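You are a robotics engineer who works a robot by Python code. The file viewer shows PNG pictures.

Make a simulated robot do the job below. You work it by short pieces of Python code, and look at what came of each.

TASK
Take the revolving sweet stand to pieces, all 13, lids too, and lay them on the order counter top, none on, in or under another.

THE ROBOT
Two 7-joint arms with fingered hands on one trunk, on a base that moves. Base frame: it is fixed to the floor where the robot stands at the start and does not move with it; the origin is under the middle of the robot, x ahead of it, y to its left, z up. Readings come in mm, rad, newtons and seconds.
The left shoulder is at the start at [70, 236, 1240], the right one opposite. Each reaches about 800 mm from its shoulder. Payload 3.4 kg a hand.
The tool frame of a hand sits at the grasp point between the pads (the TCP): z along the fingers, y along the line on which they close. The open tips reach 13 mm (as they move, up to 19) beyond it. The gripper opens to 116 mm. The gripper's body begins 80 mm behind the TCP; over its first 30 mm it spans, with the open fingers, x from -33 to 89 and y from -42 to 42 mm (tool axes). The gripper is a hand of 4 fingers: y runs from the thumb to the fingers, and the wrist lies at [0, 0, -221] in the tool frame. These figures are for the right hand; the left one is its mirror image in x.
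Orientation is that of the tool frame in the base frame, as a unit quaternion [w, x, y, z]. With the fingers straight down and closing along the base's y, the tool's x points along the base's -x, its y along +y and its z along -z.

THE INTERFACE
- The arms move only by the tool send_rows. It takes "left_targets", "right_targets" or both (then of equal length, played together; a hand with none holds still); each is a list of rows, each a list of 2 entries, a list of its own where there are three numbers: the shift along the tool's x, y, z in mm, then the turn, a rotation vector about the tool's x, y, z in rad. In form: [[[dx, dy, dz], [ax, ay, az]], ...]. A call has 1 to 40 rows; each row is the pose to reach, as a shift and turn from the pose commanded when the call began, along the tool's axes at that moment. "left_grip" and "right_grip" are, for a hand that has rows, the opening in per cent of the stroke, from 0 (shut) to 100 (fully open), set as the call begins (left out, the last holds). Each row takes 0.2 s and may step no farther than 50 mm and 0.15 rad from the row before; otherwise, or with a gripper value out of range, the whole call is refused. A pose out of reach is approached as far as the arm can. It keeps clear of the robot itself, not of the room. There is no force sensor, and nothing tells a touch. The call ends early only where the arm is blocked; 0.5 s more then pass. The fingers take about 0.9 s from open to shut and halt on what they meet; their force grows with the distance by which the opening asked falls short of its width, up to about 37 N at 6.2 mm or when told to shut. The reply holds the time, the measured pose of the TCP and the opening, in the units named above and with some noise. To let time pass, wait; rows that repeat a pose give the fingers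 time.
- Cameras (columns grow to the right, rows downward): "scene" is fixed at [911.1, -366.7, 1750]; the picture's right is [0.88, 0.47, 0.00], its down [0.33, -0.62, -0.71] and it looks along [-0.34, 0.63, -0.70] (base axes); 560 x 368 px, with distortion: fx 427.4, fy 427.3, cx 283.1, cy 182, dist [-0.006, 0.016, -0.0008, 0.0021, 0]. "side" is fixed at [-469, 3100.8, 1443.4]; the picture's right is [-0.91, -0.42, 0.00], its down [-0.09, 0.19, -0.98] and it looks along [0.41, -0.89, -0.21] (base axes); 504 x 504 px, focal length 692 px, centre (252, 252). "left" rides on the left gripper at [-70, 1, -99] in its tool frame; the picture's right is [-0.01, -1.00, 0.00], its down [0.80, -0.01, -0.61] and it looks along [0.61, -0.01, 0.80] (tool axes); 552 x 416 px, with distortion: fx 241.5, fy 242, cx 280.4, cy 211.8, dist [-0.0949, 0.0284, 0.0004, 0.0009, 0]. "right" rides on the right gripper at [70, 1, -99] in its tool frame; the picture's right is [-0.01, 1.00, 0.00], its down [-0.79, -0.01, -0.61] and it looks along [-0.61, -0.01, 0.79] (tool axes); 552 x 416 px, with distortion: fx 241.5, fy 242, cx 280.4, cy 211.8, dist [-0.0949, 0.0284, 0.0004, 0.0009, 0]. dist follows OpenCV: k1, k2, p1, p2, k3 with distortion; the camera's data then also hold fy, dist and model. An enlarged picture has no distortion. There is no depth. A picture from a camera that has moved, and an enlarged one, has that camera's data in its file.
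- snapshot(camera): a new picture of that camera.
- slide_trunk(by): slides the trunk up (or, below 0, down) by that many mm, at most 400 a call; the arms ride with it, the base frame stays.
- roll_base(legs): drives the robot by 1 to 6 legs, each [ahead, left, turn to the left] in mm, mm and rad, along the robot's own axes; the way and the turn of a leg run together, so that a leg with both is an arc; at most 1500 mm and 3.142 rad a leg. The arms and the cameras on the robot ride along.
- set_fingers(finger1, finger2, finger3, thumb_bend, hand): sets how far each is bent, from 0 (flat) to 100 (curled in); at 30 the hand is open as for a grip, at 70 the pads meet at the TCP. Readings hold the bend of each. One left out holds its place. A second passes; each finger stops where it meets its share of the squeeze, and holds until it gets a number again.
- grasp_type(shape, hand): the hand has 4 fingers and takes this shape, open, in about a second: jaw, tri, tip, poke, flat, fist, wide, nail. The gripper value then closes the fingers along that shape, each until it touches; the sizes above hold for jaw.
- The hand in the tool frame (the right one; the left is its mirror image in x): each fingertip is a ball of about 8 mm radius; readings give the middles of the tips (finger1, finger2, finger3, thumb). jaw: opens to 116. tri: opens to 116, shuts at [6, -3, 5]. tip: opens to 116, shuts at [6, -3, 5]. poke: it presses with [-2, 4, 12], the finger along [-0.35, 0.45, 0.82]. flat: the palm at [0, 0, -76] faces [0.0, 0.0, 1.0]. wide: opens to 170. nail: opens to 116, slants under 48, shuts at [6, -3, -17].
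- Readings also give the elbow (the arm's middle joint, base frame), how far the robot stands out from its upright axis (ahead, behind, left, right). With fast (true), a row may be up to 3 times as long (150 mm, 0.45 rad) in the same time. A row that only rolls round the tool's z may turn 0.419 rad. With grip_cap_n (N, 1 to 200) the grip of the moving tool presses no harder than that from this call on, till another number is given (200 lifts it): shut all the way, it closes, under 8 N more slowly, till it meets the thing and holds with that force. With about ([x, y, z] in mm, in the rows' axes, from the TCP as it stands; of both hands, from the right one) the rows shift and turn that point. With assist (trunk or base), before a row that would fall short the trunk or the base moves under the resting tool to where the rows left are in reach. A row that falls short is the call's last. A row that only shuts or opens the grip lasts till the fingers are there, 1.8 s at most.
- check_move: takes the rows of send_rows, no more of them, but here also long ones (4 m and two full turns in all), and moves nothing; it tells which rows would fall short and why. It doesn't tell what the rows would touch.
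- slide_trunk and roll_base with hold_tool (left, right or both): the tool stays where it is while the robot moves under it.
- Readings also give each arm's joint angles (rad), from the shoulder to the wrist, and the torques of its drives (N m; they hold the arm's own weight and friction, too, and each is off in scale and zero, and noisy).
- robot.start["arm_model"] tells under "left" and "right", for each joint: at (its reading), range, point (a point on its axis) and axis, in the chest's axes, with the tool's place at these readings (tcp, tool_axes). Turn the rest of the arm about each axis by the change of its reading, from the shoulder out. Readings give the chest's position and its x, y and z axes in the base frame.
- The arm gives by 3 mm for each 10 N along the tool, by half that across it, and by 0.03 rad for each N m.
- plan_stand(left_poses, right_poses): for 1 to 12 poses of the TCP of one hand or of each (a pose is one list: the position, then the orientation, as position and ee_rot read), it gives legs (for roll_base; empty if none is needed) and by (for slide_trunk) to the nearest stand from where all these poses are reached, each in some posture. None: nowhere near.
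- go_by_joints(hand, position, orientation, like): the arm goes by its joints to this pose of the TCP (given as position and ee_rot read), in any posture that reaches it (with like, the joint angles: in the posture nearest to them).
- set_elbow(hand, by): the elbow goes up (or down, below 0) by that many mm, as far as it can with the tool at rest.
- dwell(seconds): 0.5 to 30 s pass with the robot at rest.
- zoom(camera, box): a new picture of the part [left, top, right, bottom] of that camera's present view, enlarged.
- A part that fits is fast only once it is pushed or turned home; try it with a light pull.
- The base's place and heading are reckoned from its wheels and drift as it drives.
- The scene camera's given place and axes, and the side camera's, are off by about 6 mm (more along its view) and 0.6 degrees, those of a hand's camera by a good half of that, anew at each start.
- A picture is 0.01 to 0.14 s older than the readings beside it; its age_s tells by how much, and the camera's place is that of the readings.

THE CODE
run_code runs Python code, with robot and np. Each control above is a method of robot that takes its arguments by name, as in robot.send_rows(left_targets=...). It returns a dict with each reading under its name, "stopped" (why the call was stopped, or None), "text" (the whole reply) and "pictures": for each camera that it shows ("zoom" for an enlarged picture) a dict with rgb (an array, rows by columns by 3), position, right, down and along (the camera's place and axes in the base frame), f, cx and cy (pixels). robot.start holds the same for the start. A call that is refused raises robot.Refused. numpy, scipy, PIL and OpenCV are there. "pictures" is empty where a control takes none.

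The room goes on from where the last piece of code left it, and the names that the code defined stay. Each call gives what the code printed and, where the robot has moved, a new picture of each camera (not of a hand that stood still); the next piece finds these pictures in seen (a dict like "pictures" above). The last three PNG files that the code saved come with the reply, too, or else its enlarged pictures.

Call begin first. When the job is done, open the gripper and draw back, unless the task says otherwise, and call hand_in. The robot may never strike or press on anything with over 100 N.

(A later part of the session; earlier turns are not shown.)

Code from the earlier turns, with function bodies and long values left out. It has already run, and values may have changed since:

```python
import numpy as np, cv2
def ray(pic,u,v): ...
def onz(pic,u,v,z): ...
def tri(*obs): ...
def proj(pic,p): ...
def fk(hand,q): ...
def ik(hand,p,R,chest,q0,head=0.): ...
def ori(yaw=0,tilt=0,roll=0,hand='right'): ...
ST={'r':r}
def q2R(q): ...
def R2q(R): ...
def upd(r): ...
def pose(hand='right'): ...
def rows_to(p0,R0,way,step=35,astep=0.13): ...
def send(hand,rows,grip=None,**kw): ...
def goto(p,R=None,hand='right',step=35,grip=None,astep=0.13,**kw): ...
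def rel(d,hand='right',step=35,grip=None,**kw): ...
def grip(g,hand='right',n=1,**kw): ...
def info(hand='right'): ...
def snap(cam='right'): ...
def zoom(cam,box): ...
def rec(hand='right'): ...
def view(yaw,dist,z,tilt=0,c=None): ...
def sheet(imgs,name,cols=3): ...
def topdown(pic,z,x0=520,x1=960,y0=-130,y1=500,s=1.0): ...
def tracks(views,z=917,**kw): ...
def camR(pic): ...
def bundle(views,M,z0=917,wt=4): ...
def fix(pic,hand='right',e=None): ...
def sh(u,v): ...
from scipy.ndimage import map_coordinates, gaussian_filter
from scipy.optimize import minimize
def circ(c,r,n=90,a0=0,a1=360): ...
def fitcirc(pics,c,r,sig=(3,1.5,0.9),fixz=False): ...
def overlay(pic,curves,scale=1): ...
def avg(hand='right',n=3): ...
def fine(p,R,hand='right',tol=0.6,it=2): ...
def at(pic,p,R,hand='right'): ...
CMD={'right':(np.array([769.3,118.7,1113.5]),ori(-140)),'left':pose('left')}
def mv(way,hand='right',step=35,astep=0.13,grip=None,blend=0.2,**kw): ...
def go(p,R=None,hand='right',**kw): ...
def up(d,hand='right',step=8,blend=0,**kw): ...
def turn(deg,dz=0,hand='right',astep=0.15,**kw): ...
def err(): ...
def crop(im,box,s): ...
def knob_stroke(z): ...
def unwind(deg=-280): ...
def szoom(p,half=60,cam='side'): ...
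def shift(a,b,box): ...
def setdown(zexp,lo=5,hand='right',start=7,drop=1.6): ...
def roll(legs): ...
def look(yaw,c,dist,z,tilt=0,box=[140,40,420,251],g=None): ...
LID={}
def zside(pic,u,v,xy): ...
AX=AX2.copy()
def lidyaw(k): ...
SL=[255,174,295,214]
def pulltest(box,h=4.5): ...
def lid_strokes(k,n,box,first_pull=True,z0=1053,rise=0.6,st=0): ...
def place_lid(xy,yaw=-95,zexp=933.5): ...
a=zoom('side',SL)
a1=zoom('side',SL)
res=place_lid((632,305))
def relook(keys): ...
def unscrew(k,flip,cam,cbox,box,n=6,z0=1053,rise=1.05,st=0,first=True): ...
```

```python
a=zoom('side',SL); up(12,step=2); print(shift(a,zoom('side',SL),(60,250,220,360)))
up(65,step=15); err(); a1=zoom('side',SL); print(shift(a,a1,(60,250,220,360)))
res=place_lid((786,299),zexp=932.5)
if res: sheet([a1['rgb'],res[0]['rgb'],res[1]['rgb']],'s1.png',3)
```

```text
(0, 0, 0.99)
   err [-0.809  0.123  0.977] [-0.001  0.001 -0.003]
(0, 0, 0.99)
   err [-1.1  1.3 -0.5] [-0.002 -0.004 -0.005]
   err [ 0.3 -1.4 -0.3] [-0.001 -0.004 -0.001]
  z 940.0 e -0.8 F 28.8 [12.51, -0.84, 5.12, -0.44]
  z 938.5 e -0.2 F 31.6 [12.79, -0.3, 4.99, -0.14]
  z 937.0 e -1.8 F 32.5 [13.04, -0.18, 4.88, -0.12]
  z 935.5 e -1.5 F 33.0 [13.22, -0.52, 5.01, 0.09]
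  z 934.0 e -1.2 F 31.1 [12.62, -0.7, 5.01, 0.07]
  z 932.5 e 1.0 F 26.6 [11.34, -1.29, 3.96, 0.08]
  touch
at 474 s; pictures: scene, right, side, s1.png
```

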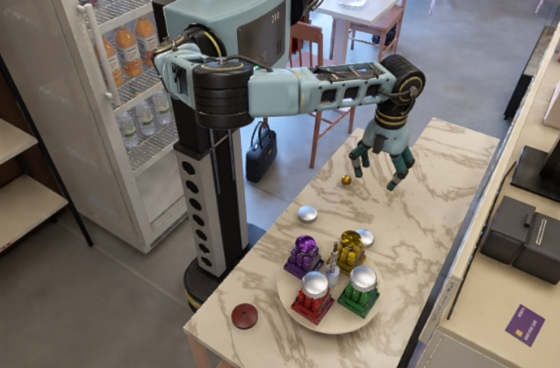

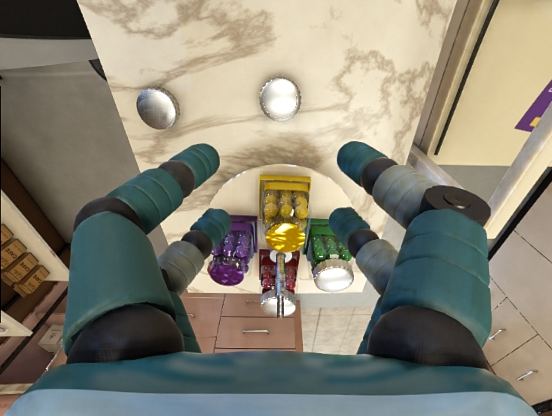

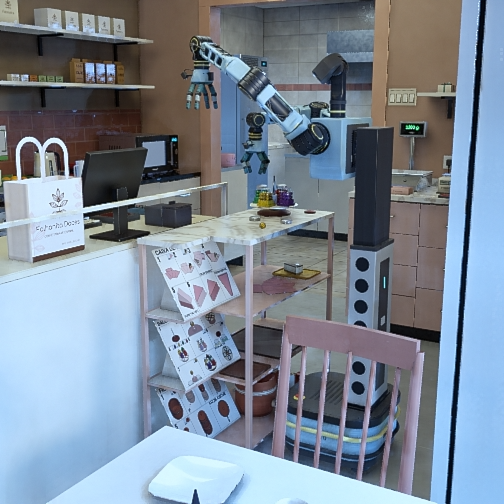

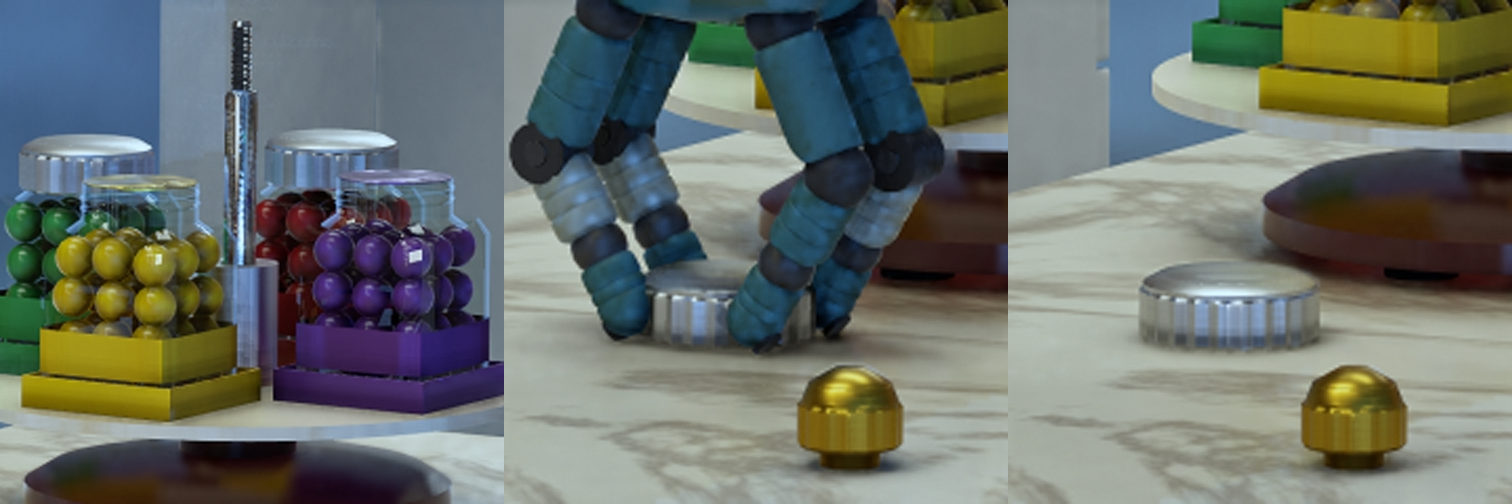

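```python
def fitxy(pics,c,r,sig=(4,2,1)):
    x=np.array(c[:2],float)
    for s in sig:
        G=[[np.stack([gaussian_filter(p['rgb'][...,ch].astype(float),s,order=o) for ch in range(3)]) for o in ((0,1),(1,0))] for p in pics]
        def f(x):
            t=0
            for p,g in zip(pics,G):
                uv=proj(p,circ([*x,c[2]],r,120)); d=np.gradient(uv,axis=0); d/=np.linalg.norm(d,axis=1)[:,None]; e=0
                for ch in range(3):
                    e=e+(map_coordinates(g[0][ch],uv[:,::-1].T,order=1)*d[:,1]-map_coordinates(g[1][ch],uv[:,::-1].T,order=1)*d[:,0])**2
                t+=np.mean(np.minimum(np.sqrt(e),30/s))
            return -t
        x=minimize(f,x,method='Nelder-Mead',options=dict(initial_simplex=np.vstack([x,x+np.eye(2)*s*0.6]),xatol=0.03,fatol=1e-3)).x
    return x
def relook(keys,yaws=(-5,-100)):
    W=[look(y,LID[keys[0]][:2],25,1165,g=100) for y in yaws]
    for k in keys:
        x=fitxy(W,[*LID[k][:2],1057.5],24.5); print(k,x,x-LID[k][:2],'r',np.linalg.norm(x-AX),[fitxy([w],[*x,1057.5],24.5,sig=(2,1)) for w in W]); LID[k][:2]=x
    return W
W=relook(['red'])
SC=[285,255,345,325]
unscrew('red',-180,'side',SL,(255,200,318,290),z0=1053.5,rise=1.15)
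```

```text
red [758.727  52.691] [ 2.014 -0.047] r 66.3287841485792 [array([758.582,  52.313]), array([758.855,  53.461])]
   err [-0.327 -0.791 -1.4  ] [0.001 0.004 0.002]
0 open 32.3 32.5 err [ 0.438  0.167 -0.57 ] tau7 -0.17
1 open 32.1 32.2 err [0.472 0.117 0.227] tau7 -0.19
2 open 33.0 32.8 err [ 0.942 -0.003 -1.135] tau7 -0.11
3 open 33.4 33.4 err [-0.083 -0.308 -1.593] tau7 -0.09
4 open 32.5 32.5 err [-0.303 -0.888 -1.08 ] tau7 -0.16
5 open 32.8 32.8 err [ 0.032  0.147 -0.438] tau7 -0.08
jar shift (0, 0, 0.99)
at 544 s; pictures: scene, right, side, s1.png
```

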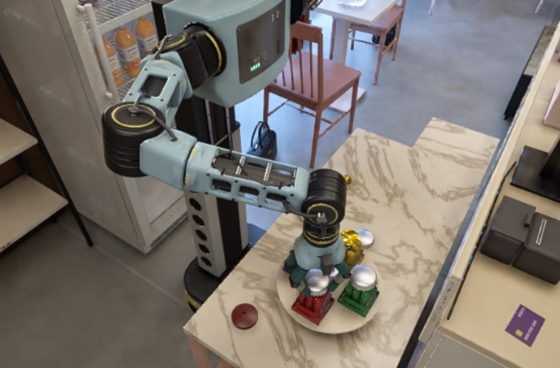

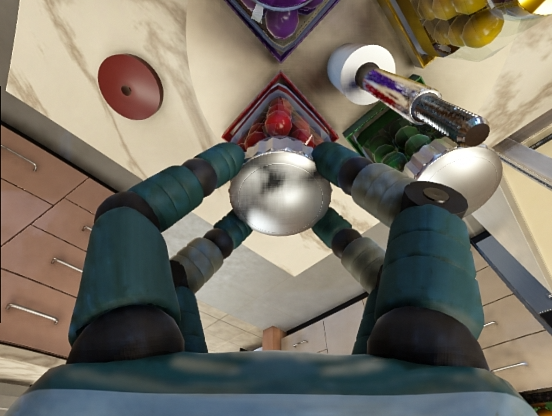

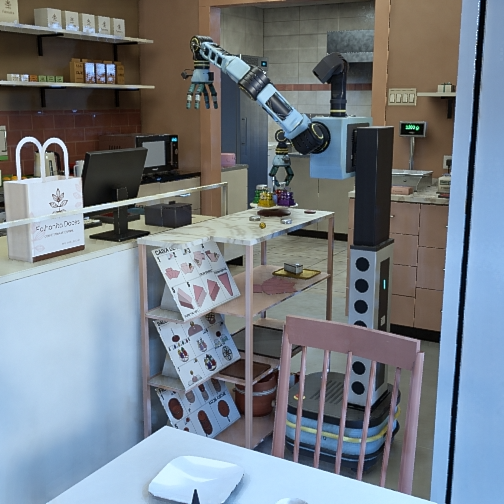

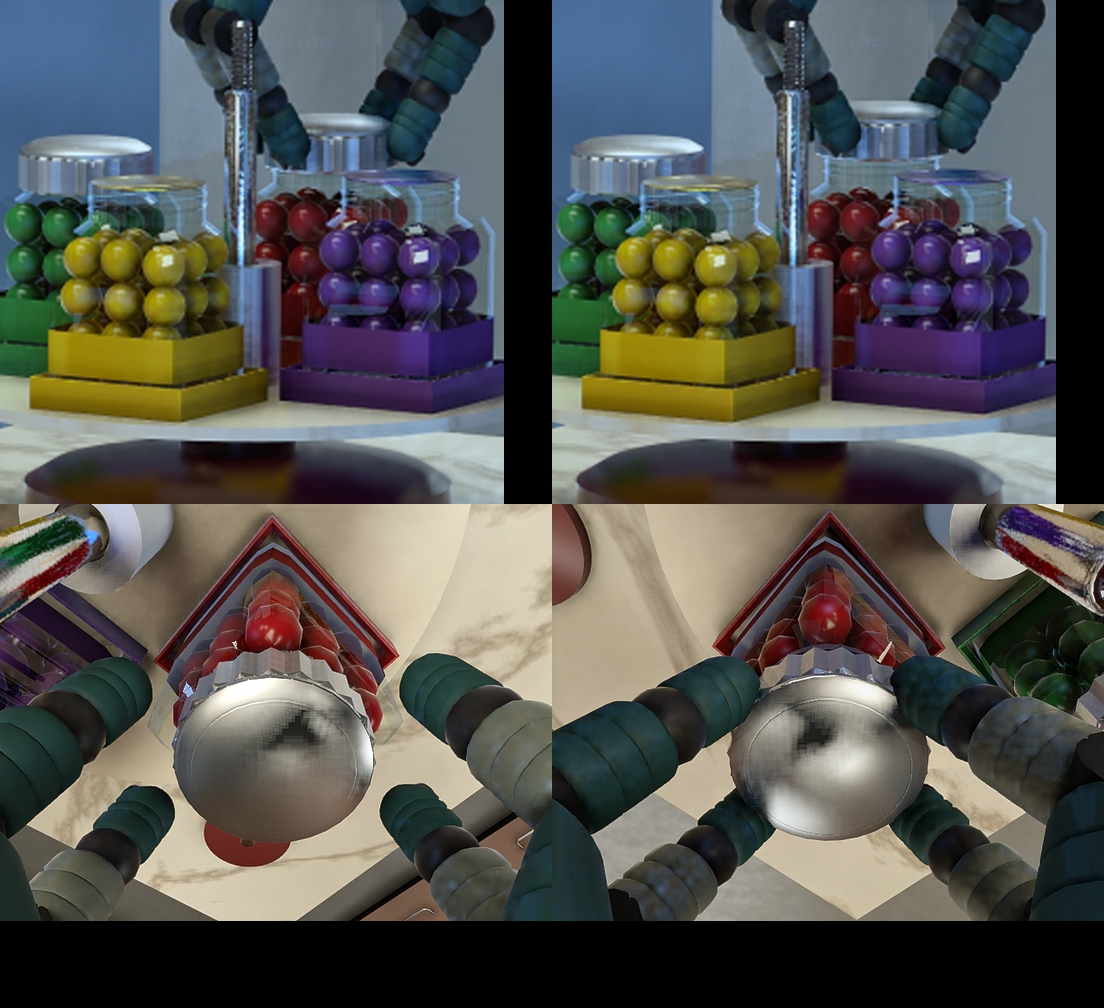

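```python
bx=(255,200,318,290)
a=zoom('side',SL); up(12,step=2); print(shift(a,zoom('side',SL),bx))
up(80,step=15); err(); a1=zoom('side',SL); print(shift(a,a1,bx))
res=place_lid((709,303),zexp=933.5)
if res: sheet([a1['rgb'],res[0]['rgb'],res[1]['rgb']],'s1.png',3)
```

```text
(0, 0, 0.99)
   err [ 0.632 -1.053 -1.338] [ 0.002 -0.003 -0.001]
(0, 0, 0.97)
   err [-0.7 -0.7 -1.2] [-0.003  0.     0.001]
   err [ 0.2 -1.  -0.3] [-0.005  0.     0.001]
  z 941.0 e -0.2 F 29.5 [10.84, -0.87, 4.71, 0.69]
  z 939.5 e -0.4 F 30.5 [11.25, -0.84, 4.96, 0.64]
  z 938.0 e -0.2 F 30.4 [11.02, -0.81, 4.98, 0.79]
  z 936.5 e 0.5 F 31.1 [11.0, -0.7, 4.95, 0.94]
  z 935.0 e -1.4 F 30.3 [10.92, -0.66, 4.91, 0.74]
  z 933.5 e -0.2 F 26.6 [10.27, -1.14, 4.03, 0.48]
  z 932.0 e 1.1 F 25.5 [9.45, -0.63, 3.4, 0.51]
  touch
at 566 s; pictures: scene, right, side, s1.png
```

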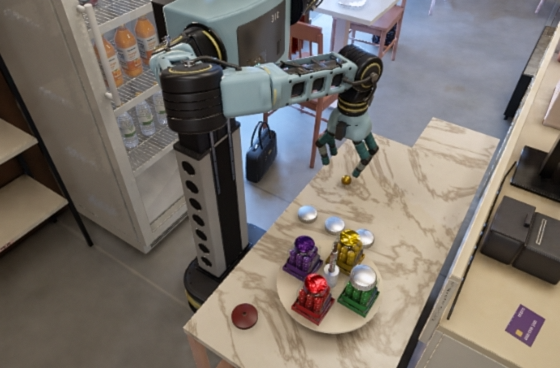

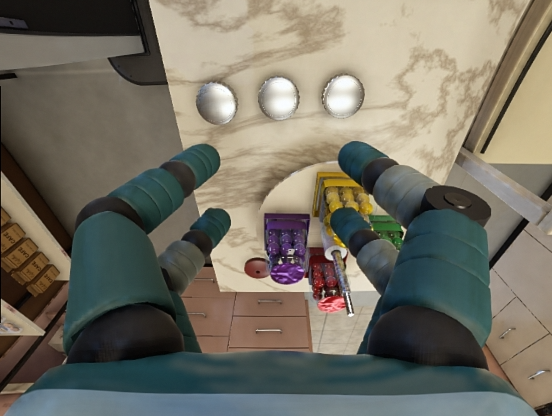

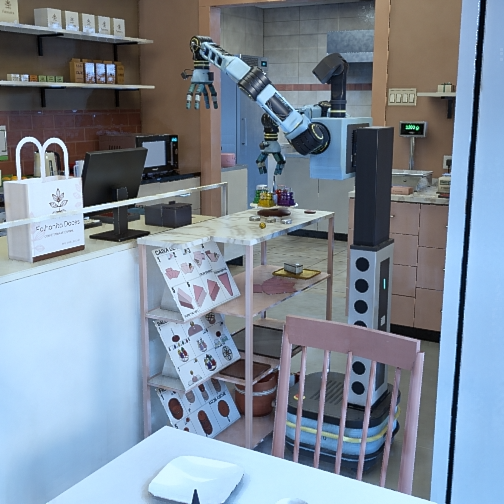

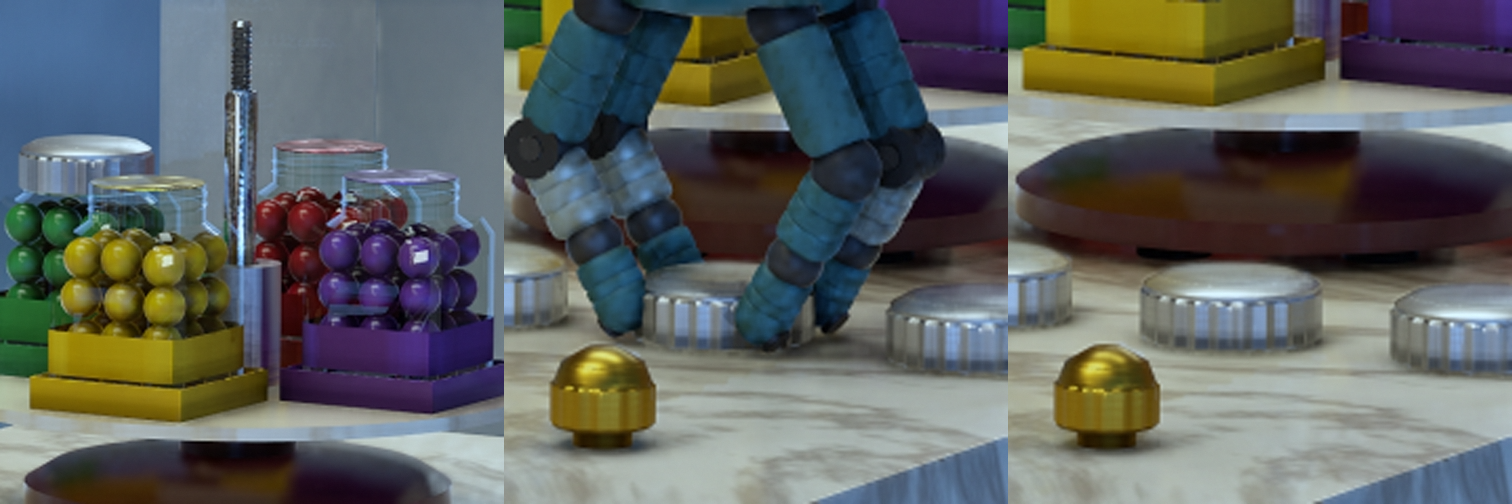

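```python
W=relook(['green'],yaws=(-95,-10))
print(lidyaw('green'))
unscrew('green',-180,'side',SL,(3,205,60,300),z0=1053.5,rise=1.15)
```

```text
green [833.652 110.807] [-1.521  1.611] r 66.30373129093813 [array([833.785, 109.967]), array([834.498, 110.728])]
173.42462396615068
   err [-0.252 -0.307  1.2  ] [-0.002 -0.001  0.001]
0 open 32.2 32.4 err [ 0.198 -0.145  0.01 ] tau7 -0.12
1 open 32.5 32.4 err [-0.214  1.834 -0.643] tau7 -0.13
2 open 33.0 32.4 err [-0.304 -0.131 -0.34 ] tau7 -0.13
3 open 32.1 32.1 err [ 0.156  0.139 -0.098] tau7 -0.19
4 open 32.1 32.1 err [ 1.326 -0.316  0.025] tau7 -0.14
5 open 32.7 32.8 err [-0.314 -0.986 -0.468] tau7 -0.1
jar shift (0, 0, 1.0)
at 637 s; pictures: scene, right, side, s1.png
```

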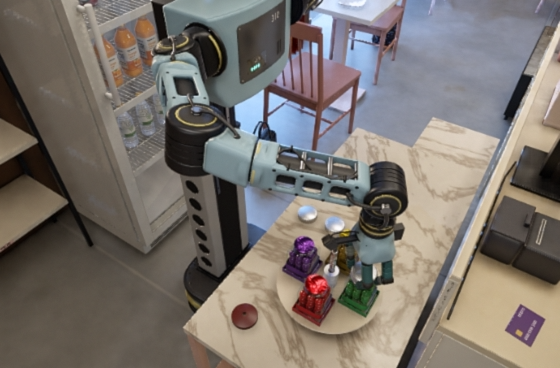

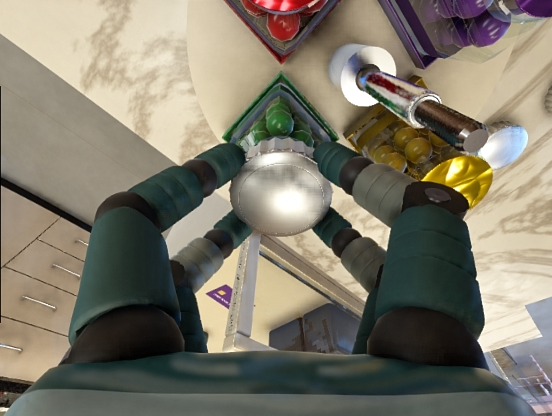

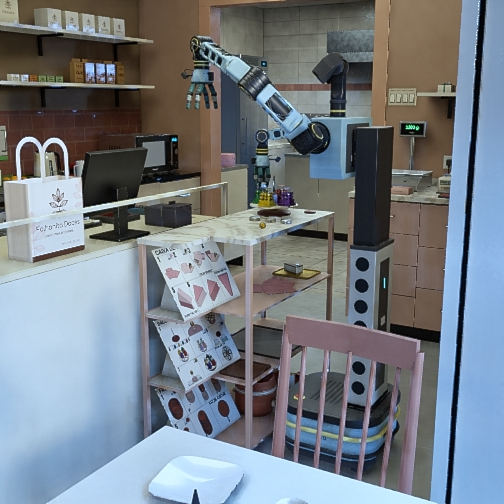

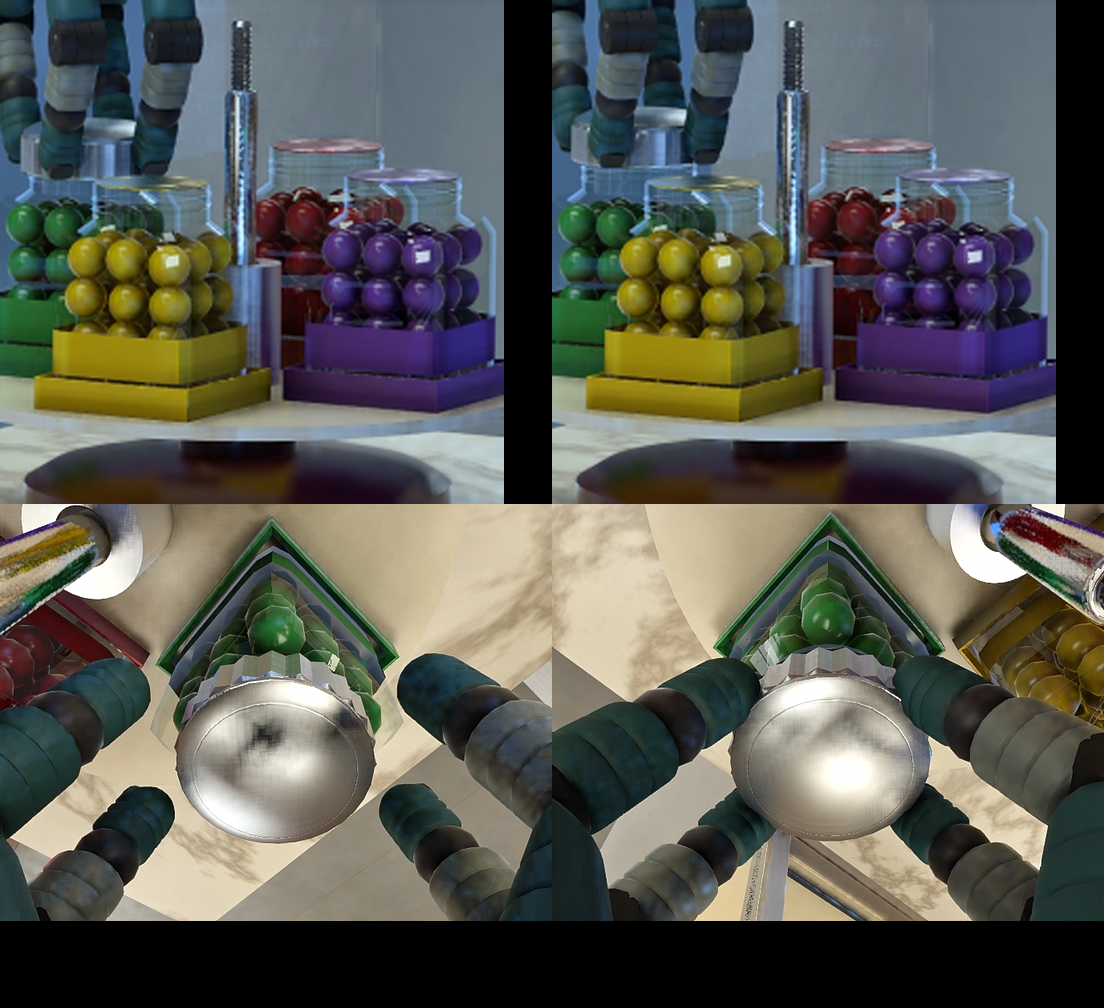

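```python
bx=(3,205,60,300)
a=zoom('side',SL); up(12,step=2); print(shift(a,zoom('side',SL),bx))
up(70,step=15); err(); a1=zoom('side',SL); print(shift(a,a1,bx))
res=place_lid((863,296),zexp=933.5)
if res: sheet([a1['rgb'],res[0]['rgb'],res[1]['rgb']],'s1.png',3)
info(); print(ST['r']['chest position'])
```

```text
(0, 0, 0.99)
   err [-0.414 -0.686 -1.868] [ 0.002 -0.006 -0.001]
(0, 0, 0.98)
   err [-0.4  0.4 -0.1] [-0.002 -0.004  0.007]
   err [0.4 0.5 0.7] [ 0.     0.    -0.005]
  z 941.0 e -1.1 F 33.2 [14.56, -0.57, 4.31, -1.07]
  z 939.5 e -0.4 F 30.8 [14.4, -1.3, 4.27, -1.19]
  z 938.0 e 0.0 F 32.9 [14.37, -0.36, 4.23, -1.11]
  z 936.5 e 1.1 F 33.7 [14.75, -0.54, 4.25, -1.1]
  z 935.0 e -0.5 F 31.3 [14.28, -1.28, 3.92, -1.01]
  z 933.5 e 0.8 F 29.5 [13.89, -1.08, 3.7, -1.31]
  z 932.0 e 2.2 F 29.8 [12.53, -0.61, 3.01, -0.58]
  z 930.5 e 3.5 F 23.8 [9.86, -1.54, 2.35, 0.17]
  touch
right t 662.6 p [ 861.9  296.2 1144. ] z [ 0.003 -0.    -1.   ] x [0.092 0.996 0.   ] open 53.8 
   q [ 1.897  0.377 -1.934  1.176  1.939 -1.471  0.724] tau [13.37 -0.89  4.55 -1.54  0.05  0.07 -0.2 ] elb [598.1, 134.5, 1384.6] 
   bend [52.0, 52.0, 51.0, 51.0] tips [[18.8, 35.5, 4.8], [-18.5, 33.8, 4.8], [-18.9, -35.1, 4.6], [19.1, -35.3, 4.0]]
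[308.0, 478.1, 1309.4]
at 663 s; pictures: scene, right, side, s1.png
```

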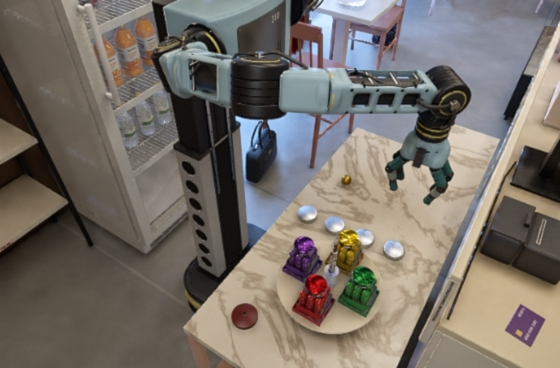

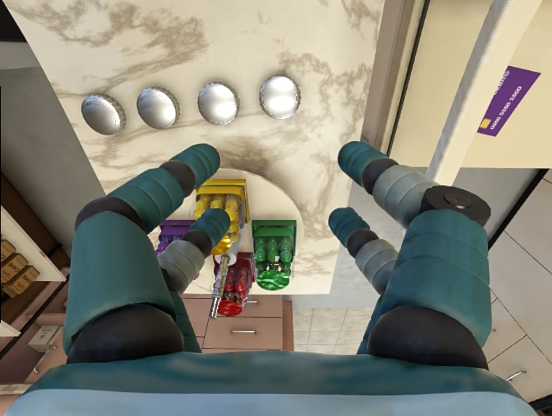

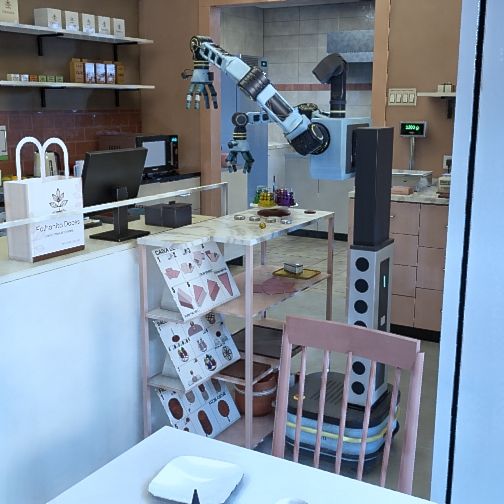

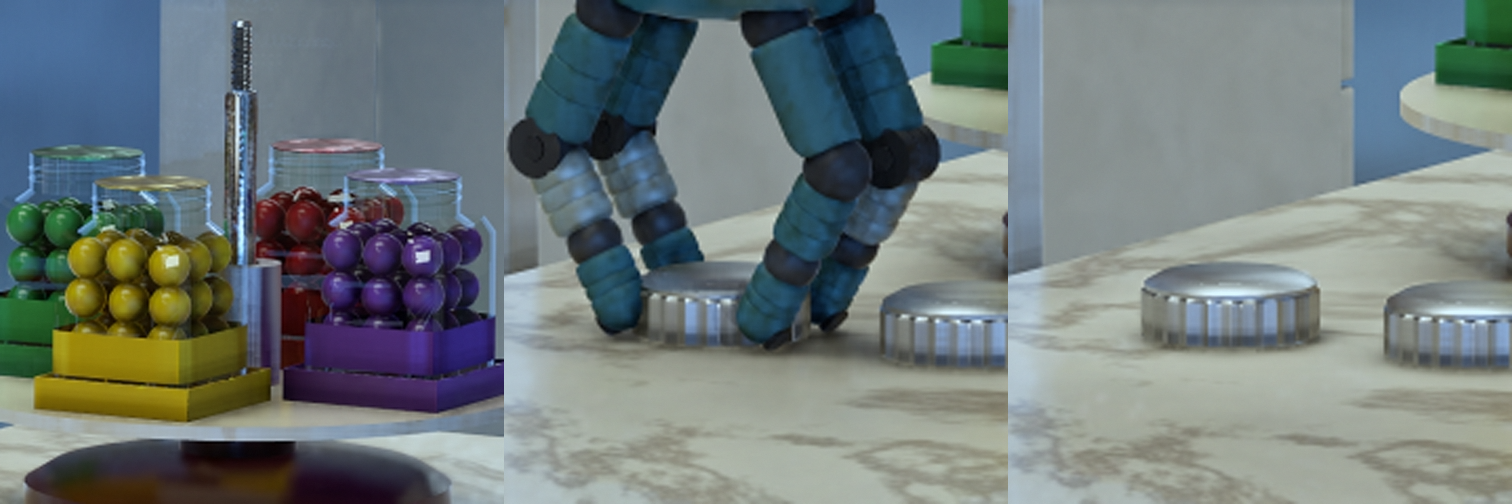

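```python
W=[look(-95,AX,30,1180,g=100),look(-5,AX,30,1180),look(70,AX,30,1180)]
JAR={}
for k,a0 in {'green':-5,'yellow':85,'purple':175,'red':265}.items():
    c=AX+67.3*np.array([np.cos(np.radians(a0)),np.sin(np.radians(a0))])
    x=fitcirc(W,[*c,1055],21,sig=(4,2,1)); JAR[k]=x; print(k,x,np.linalg.norm(x[:2]-AX),np.degrees(np.arctan2(*(x[:2]-AX)[::-1])))
cv=[circ(v[:3],v[3],40) for v in JAR.values()]
sheet([overlay(w,cv,1.2) for w in W],'s1.png',3)
```

```text
green [ 834.604  110.691 1055.585   21.21 ] 67.26230684686155 -6.5805875719405424
yellow [ 776.186  185.92  1055.461   21.183] 68.04193502638313 82.90731405188967
purple [ 700.613  125.998 1055.519   21.247] 67.60038723602334 173.5456987444327
red [ 760.797   51.546 1055.111   21.263] 67.21706992552299 -95.9671174023566
at 673 s; pictures: scene, right, side, s1.png
```

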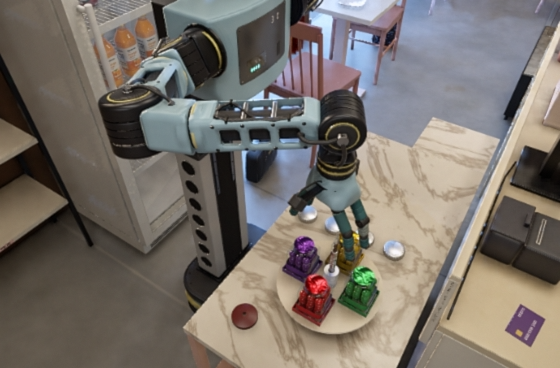

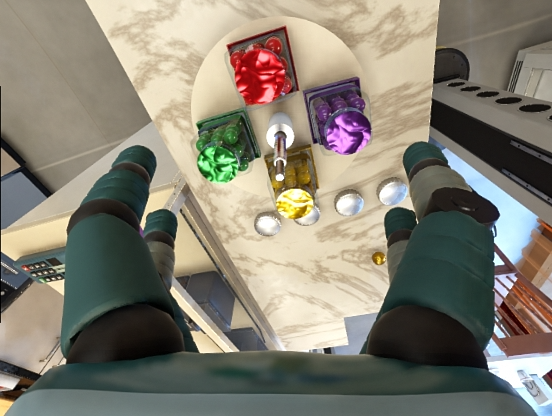

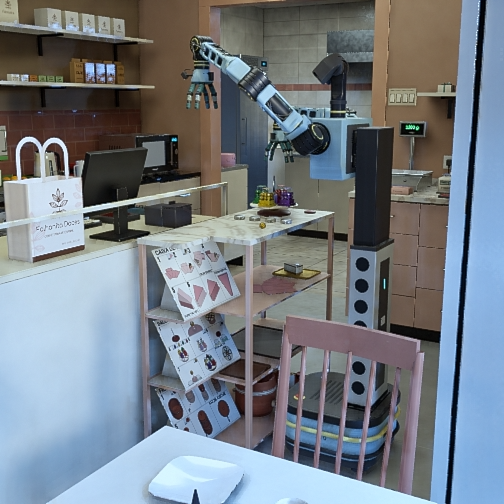

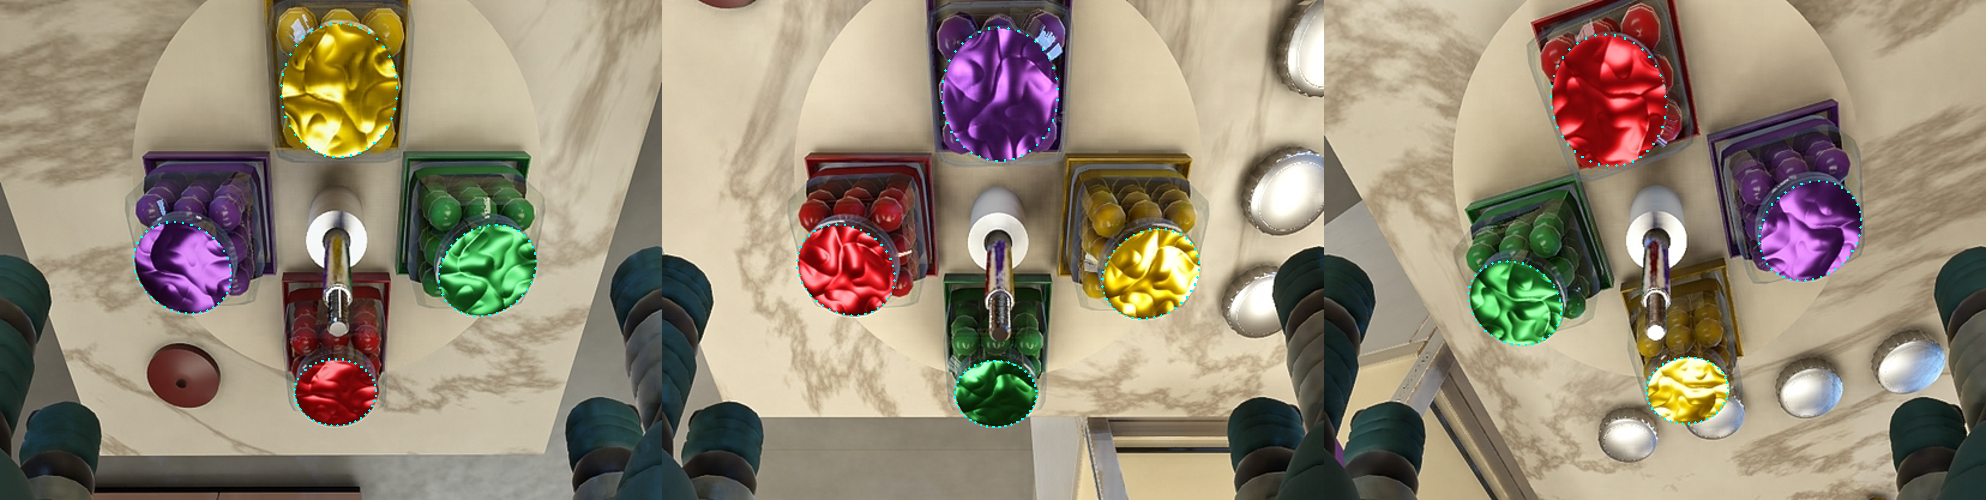

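```python
def pick_jar(k,flip):
    c=JAR[k][:2]; d=AX-c; y0=np.degrees(np.arctan2(d[1],d[0]))+flip
    go([*c,1160],ori(y0),grip=45); go([*c,1085],step=20); go([*c,1050],step=8); err()
    b=zoom('right',[170,70,390,276])
    grip(30,n=1); r=grip(0,n=4,grip_cap_n=25); print('open',r['right_opening'],r['right_fingertips'])
    a=zoom('side',SL)
    up(20,step=3); err(); print('open',ST['r']['right_opening'])
    a1=zoom('side',SL); b1=zoom('right',[170,70,390,276])
    sheet([a['rgb'],a1['rgb'],b['rgb'],b1['rgb']],'s1.png',2)
pick_jar('purple',0)
```

```text
err [ 0.187  1.302 -0.1  ] [ 0.003 -0.002  0.001]
open 30.1 [[19.2, 20.3, 4.5], [-19.1, 21.4, 4.6], [-19.7, -21.7, 4.7], [19.2, -22.9, 3.7]]
   err [ 0.05   0.242 -0.38 ] [ 0.003 -0.001  0.001]
open 28.1
at 683 s; pictures: scene, right, side, s1.png
```

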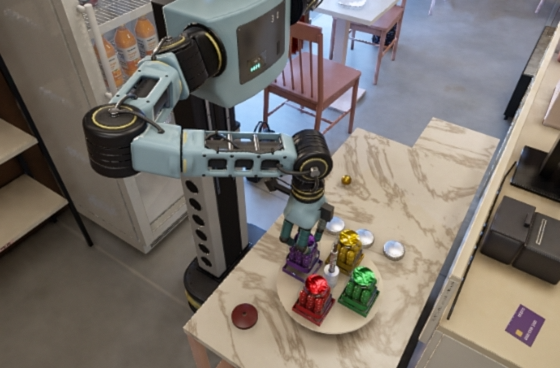

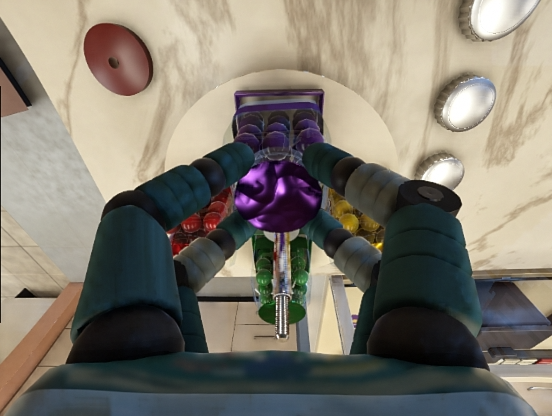

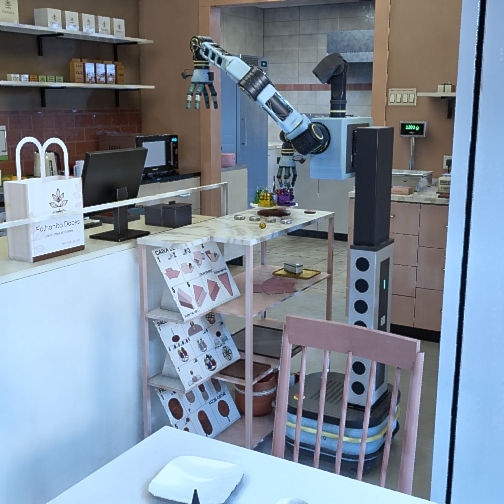

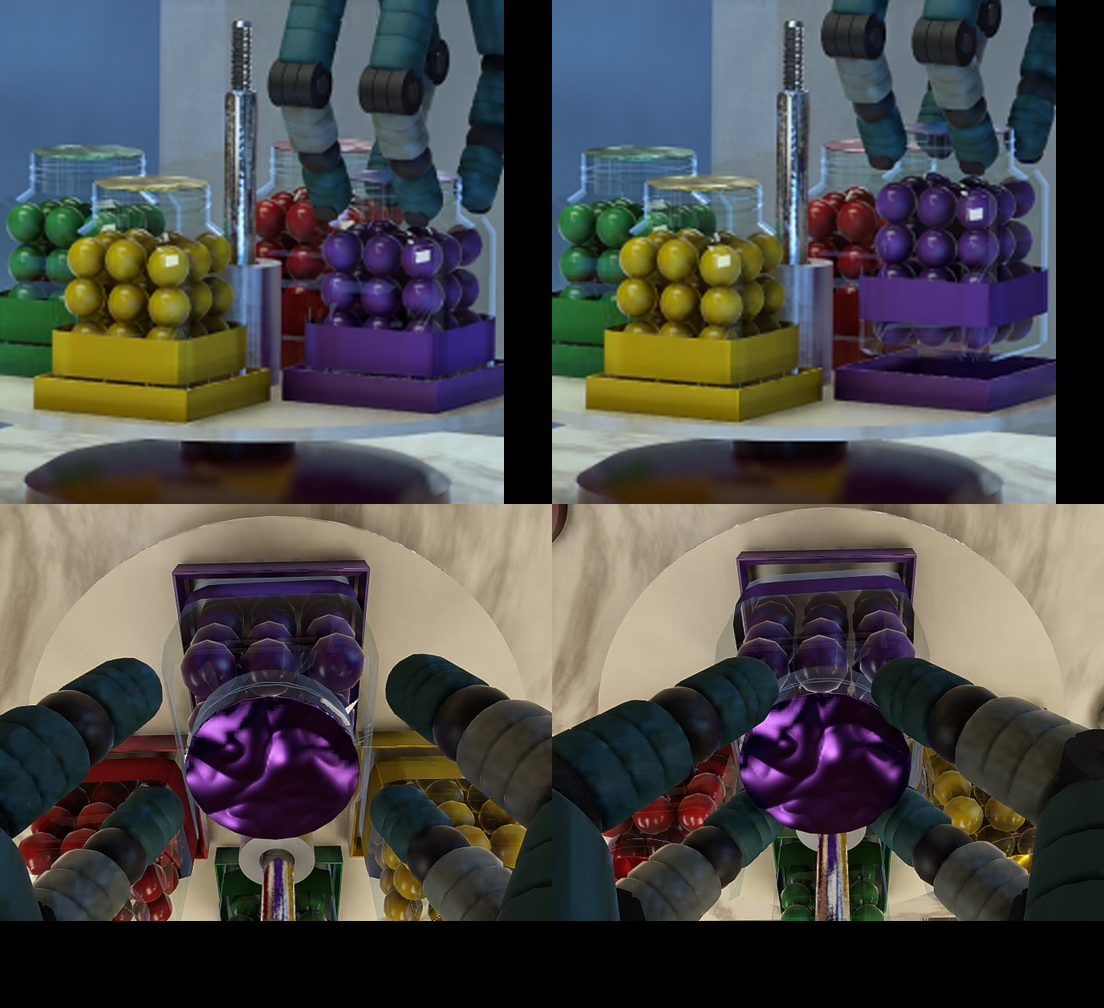

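```python
a=zoom('side',SL); upd(robot.dwell(seconds=4)); a1=zoom('side',SL); print(shift(a,a1,(320,190,480,320))); info()
```

```text
(1, 0, 0.97)
right t 686.7 p [ 700.7  126.5 1069.6] z [ 0.002  0.004 -1.   ] x [-0.994  0.112 -0.002] open 28.0 
   q [ 1.874  1.26  -1.974  1.995  1.607 -1.426 -0.84 ] tau [ 9.35 -2.54  6.1   0.17 -0.05  0.07 -0.09] elb [438.2, -25.5, 1333.9] 
   bend [64.0, 63.0, 63.0, 61.0] tips [[18.2, 18.0, 3.0], [-19.7, 18.5, 2.6], [-18.9, -18.7, 2.7], [19.1, -18.6, 1.8]]
at 687 s; pictures: scene, side, 649_zoom.png, 651_zoom.png
```

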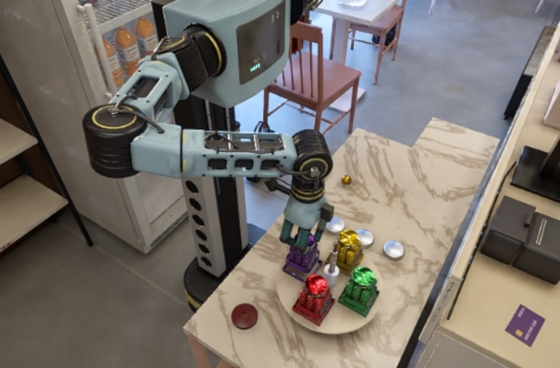

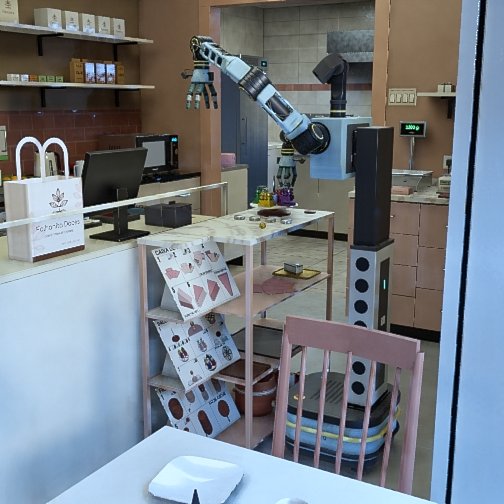

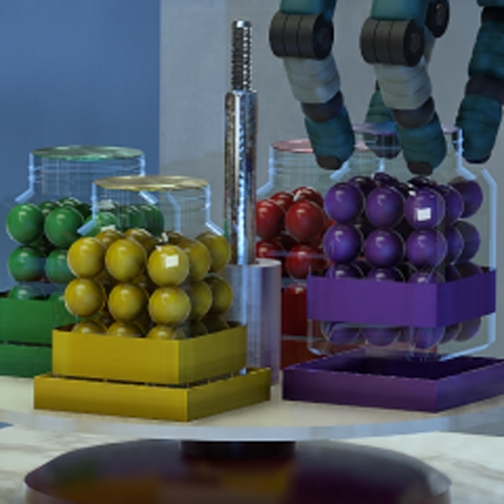

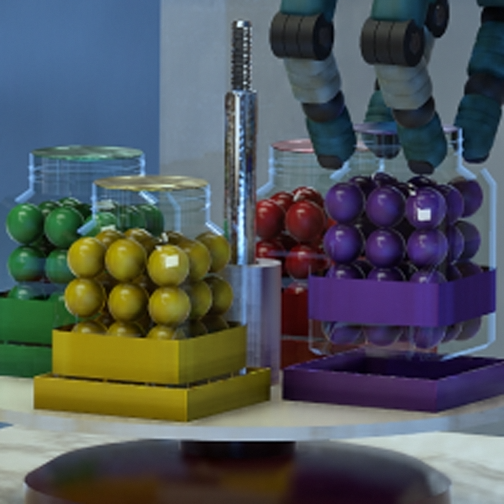

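```python
def place_jar(xy,via,zc,zexp=1002,yaw=-5):
    p,R=CMD['right']
    go([p[0],p[1],zc],step=15); err()
    mv([([*v,zc],None) for v in via]+[([*xy,min(zc,1140)],ori(yaw))],step=22,astep=0.12); err()
    go([*xy,1030],step=20); err(); print('open',ST['r']['right_opening'])
    ok=setdown(zexp,start=8)
    a=szoom([*xy,975],75)
    if not ok: print('no touch'); sheet([a['rgb']],'s1.png',1); return
    up(1.5,step=2)
    for g in (27,35,45): grip(g,n=1)
    up(30,step=8); up(130,step=35)
    b=szoom([*xy,975],75)
    return a,b
res=place_jar((642,392),[],1145)
if res: sheet([res[0]['rgb'],res[1]['rgb']],'s1.png',2)
```

```text
err [-0.55   0.642 -1.1  ] [ 0.003 -0.001  0.001]
   err [ 1.6 -0.3  1. ] [-0.002 -0.004  0.001]
   err [ 1.1  0.4 -0.7] [-0.002 -0.004  0.001]
open 27.3
  z 1010.5 e 0.7 F 33.8 [10.76, -0.5, 5.46, 0.35]
  z 1009.0 e -0.8 F 33.0 [10.57, -0.55, 5.54, 0.3]
  z 1007.5 e -0.4 F 34.7 [10.9, -0.02, 5.34, 0.35]
  z 1006.0 e -0.1 F 34.3 [10.8, -0.39, 5.57, 0.45]
  z 1004.5 e -0.6 F 32.3 [10.48, -0.54, 5.65, 0.11]
  z 1003.0 e 0.0 F 35.7 [10.84, 0.23, 5.5, 0.59]
  z 1001.5 e 0.2 F 33.2 [10.79, -0.83, 5.58, 0.35]
  z 1000.0 e -0.1 F 32.2 [9.9, -0.08, 4.32, 0.79]
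  z 998.5 e 1.2 F 30.6 [9.32, -0.13, 3.3, 1.07]
  z 997.0 e 2.6 F 26.5 [8.45, -0.71, 2.89, 0.89]
  touch
at 709 s; pictures: scene, right, side, s1.png
```

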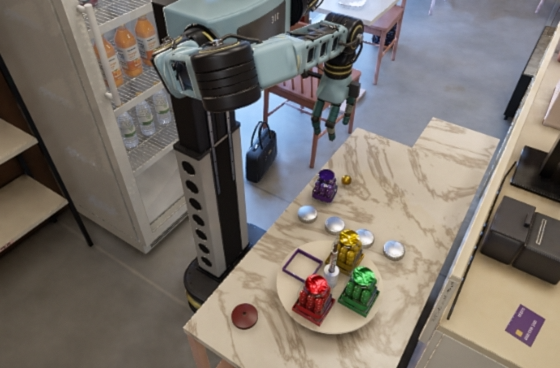

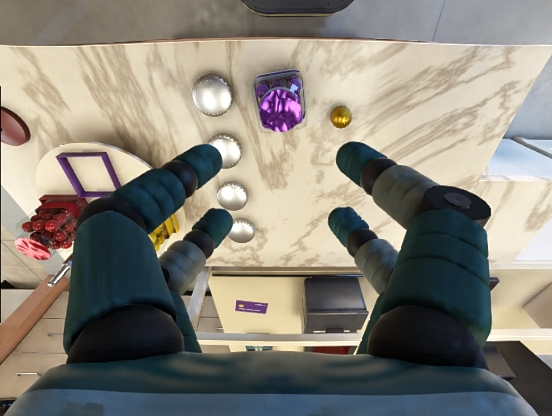

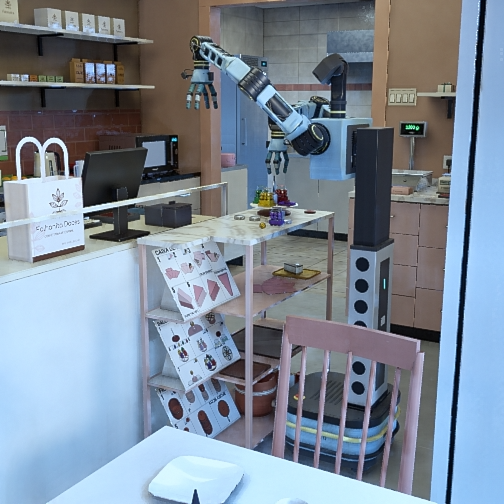

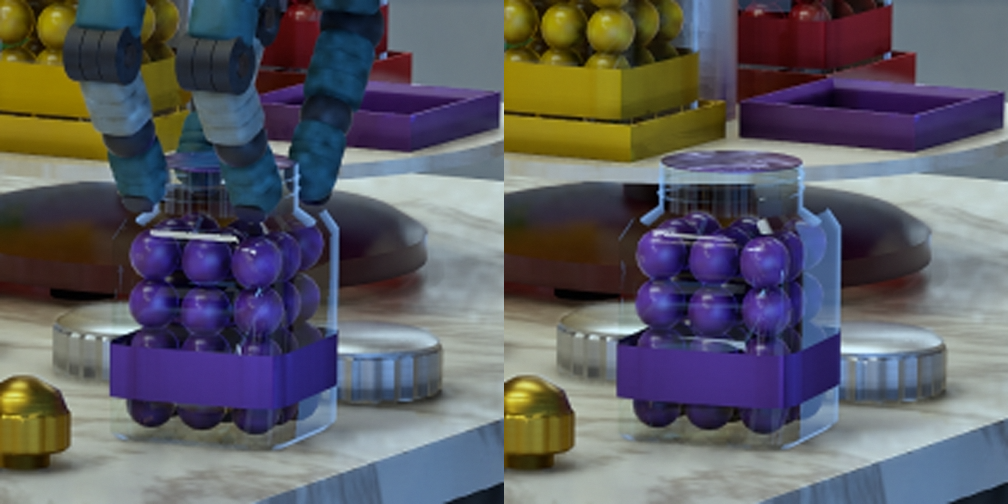

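```python
def rejar(k,yaws):
    W=[look(y,JAR[k][:2],25,1165,g=70) for y in yaws]
    x=fitxy(W,[*JAR[k][:2],1055.4],21.2); print(k,x,x-JAR[k][:2],'r',np.linalg.norm(x-AX)); JAR[k][:2]=x
def pick_jar(k,flip,z=1051.5):
    c=JAR[k][:2]; d=AX-c; y0=np.degrees(np.arctan2(d[1],d[0]))+flip
    go([*c,1160],ori(y0),grip=45); go([*c,1085],step=20); go([*c,z],step=8); err()
    b=zoom('right',[170,70,390,276])
    grip(30,n=1); r=grip(0,n=4,grip_cap_n=25); print('open',r['right_opening'],r['right_fingertips'])
    a=zoom('side',SL)
    up(20,step=3); err(); upd(robot.dwell(seconds=1)); print('open',ST['r']['right_opening'],ST['r']['right_fingertips'])
    a1=zoom('side',SL); b1=zoom('right',[170,70,390,276])
    sheet([a['rgb'],a1['rgb'],b['rgb'],b1['rgb']],'s1.png',2)
rejar('green',(-60,-6))
pick_jar('green',-180)
```

```text
green [834.432 110.679] [-0.172 -0.011] r 67.09288284741224
   err [1.268 0.221 0.   ] [-0.    -0.004  0.003]
open 24.6 [[19.7, 18.8, 4.0], [-18.5, 18.6, 4.6], [-18.6, -17.6, 4.1], [19.4, -18.9, 2.3]]
   err [0.414 0.376 0.   ] [-0.    -0.002  0.001]
open 24.1 [[19.7, 18.8, 4.0], [-18.5, 18.6, 4.6], [-18.6, -17.6, 4.1], [19.5, -16.7, 3.9]]
at 724 s; pictures: scene, right, side, s1.png
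```

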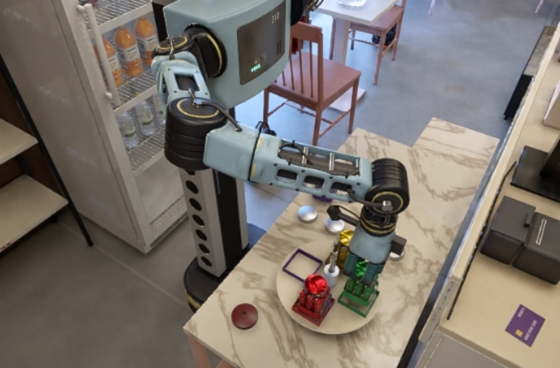

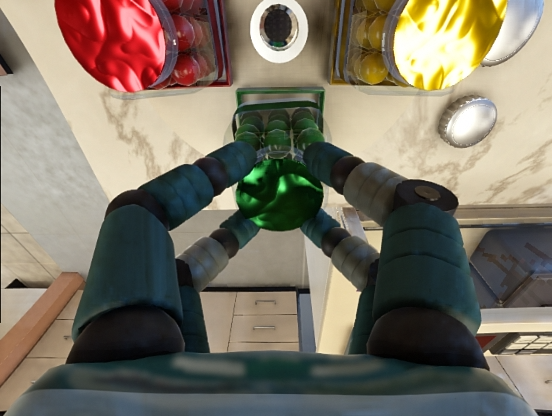

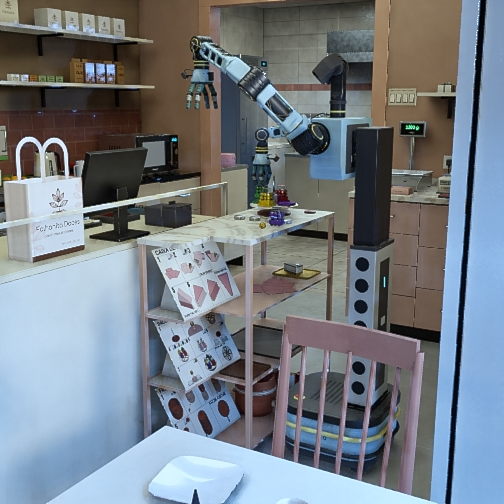

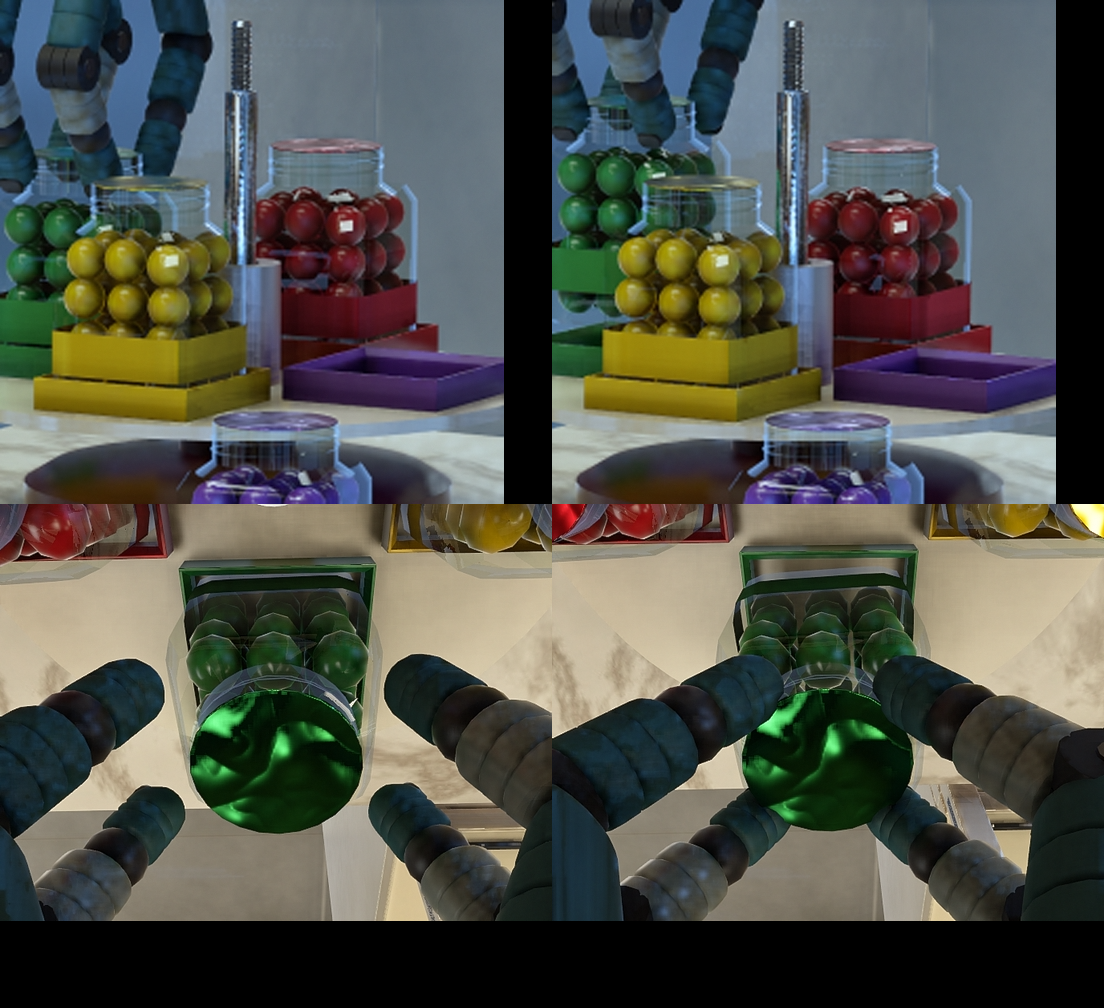

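```python
res=place_jar((872,385),[],1160,zexp=1000.5)
if res: sheet([res[0]['rgb'],res[1]['rgb']],'s1.png',2)
```

```text
err [-0.386 -0.724 -0.3  ] [-0.    -0.002  0.001]
   err [-0.7  0.1  0.5] [-0.004 -0.002 -0.005]
   err [ 0.4 -1.2  0.9] [-0.004  0.    -0.004]
open 24.8
  z 1009.0 e -0.5 F 35.8 [15.7, -0.51, 4.67, -0.78]
  z 1007.5 e 1.2 F 34.0 [15.3, -0.75, 4.47, -0.87]
  z 1006.0 e -0.1 F 35.4 [15.59, -0.63, 4.52, -0.76]
  z 1004.5 e 1.2 F 35.4 [15.68, -0.61, 4.64, -0.85]
  z 1003.0 e -1.2 F 35.8 [15.97, -0.59, 4.6, -0.95]
  z 1001.5 e -0.4 F 36.1 [15.68, -0.82, 4.55, -0.61]
  z 1000.0 e 0.8 F 33.2 [13.98, -1.63, 3.95, -0.06]
  z 998.5 e 2.1 F 28.9 [12.39, -1.07, 3.34, -0.33]
  touch
at 746 s; pictures: scene, right, side, s1.png
```

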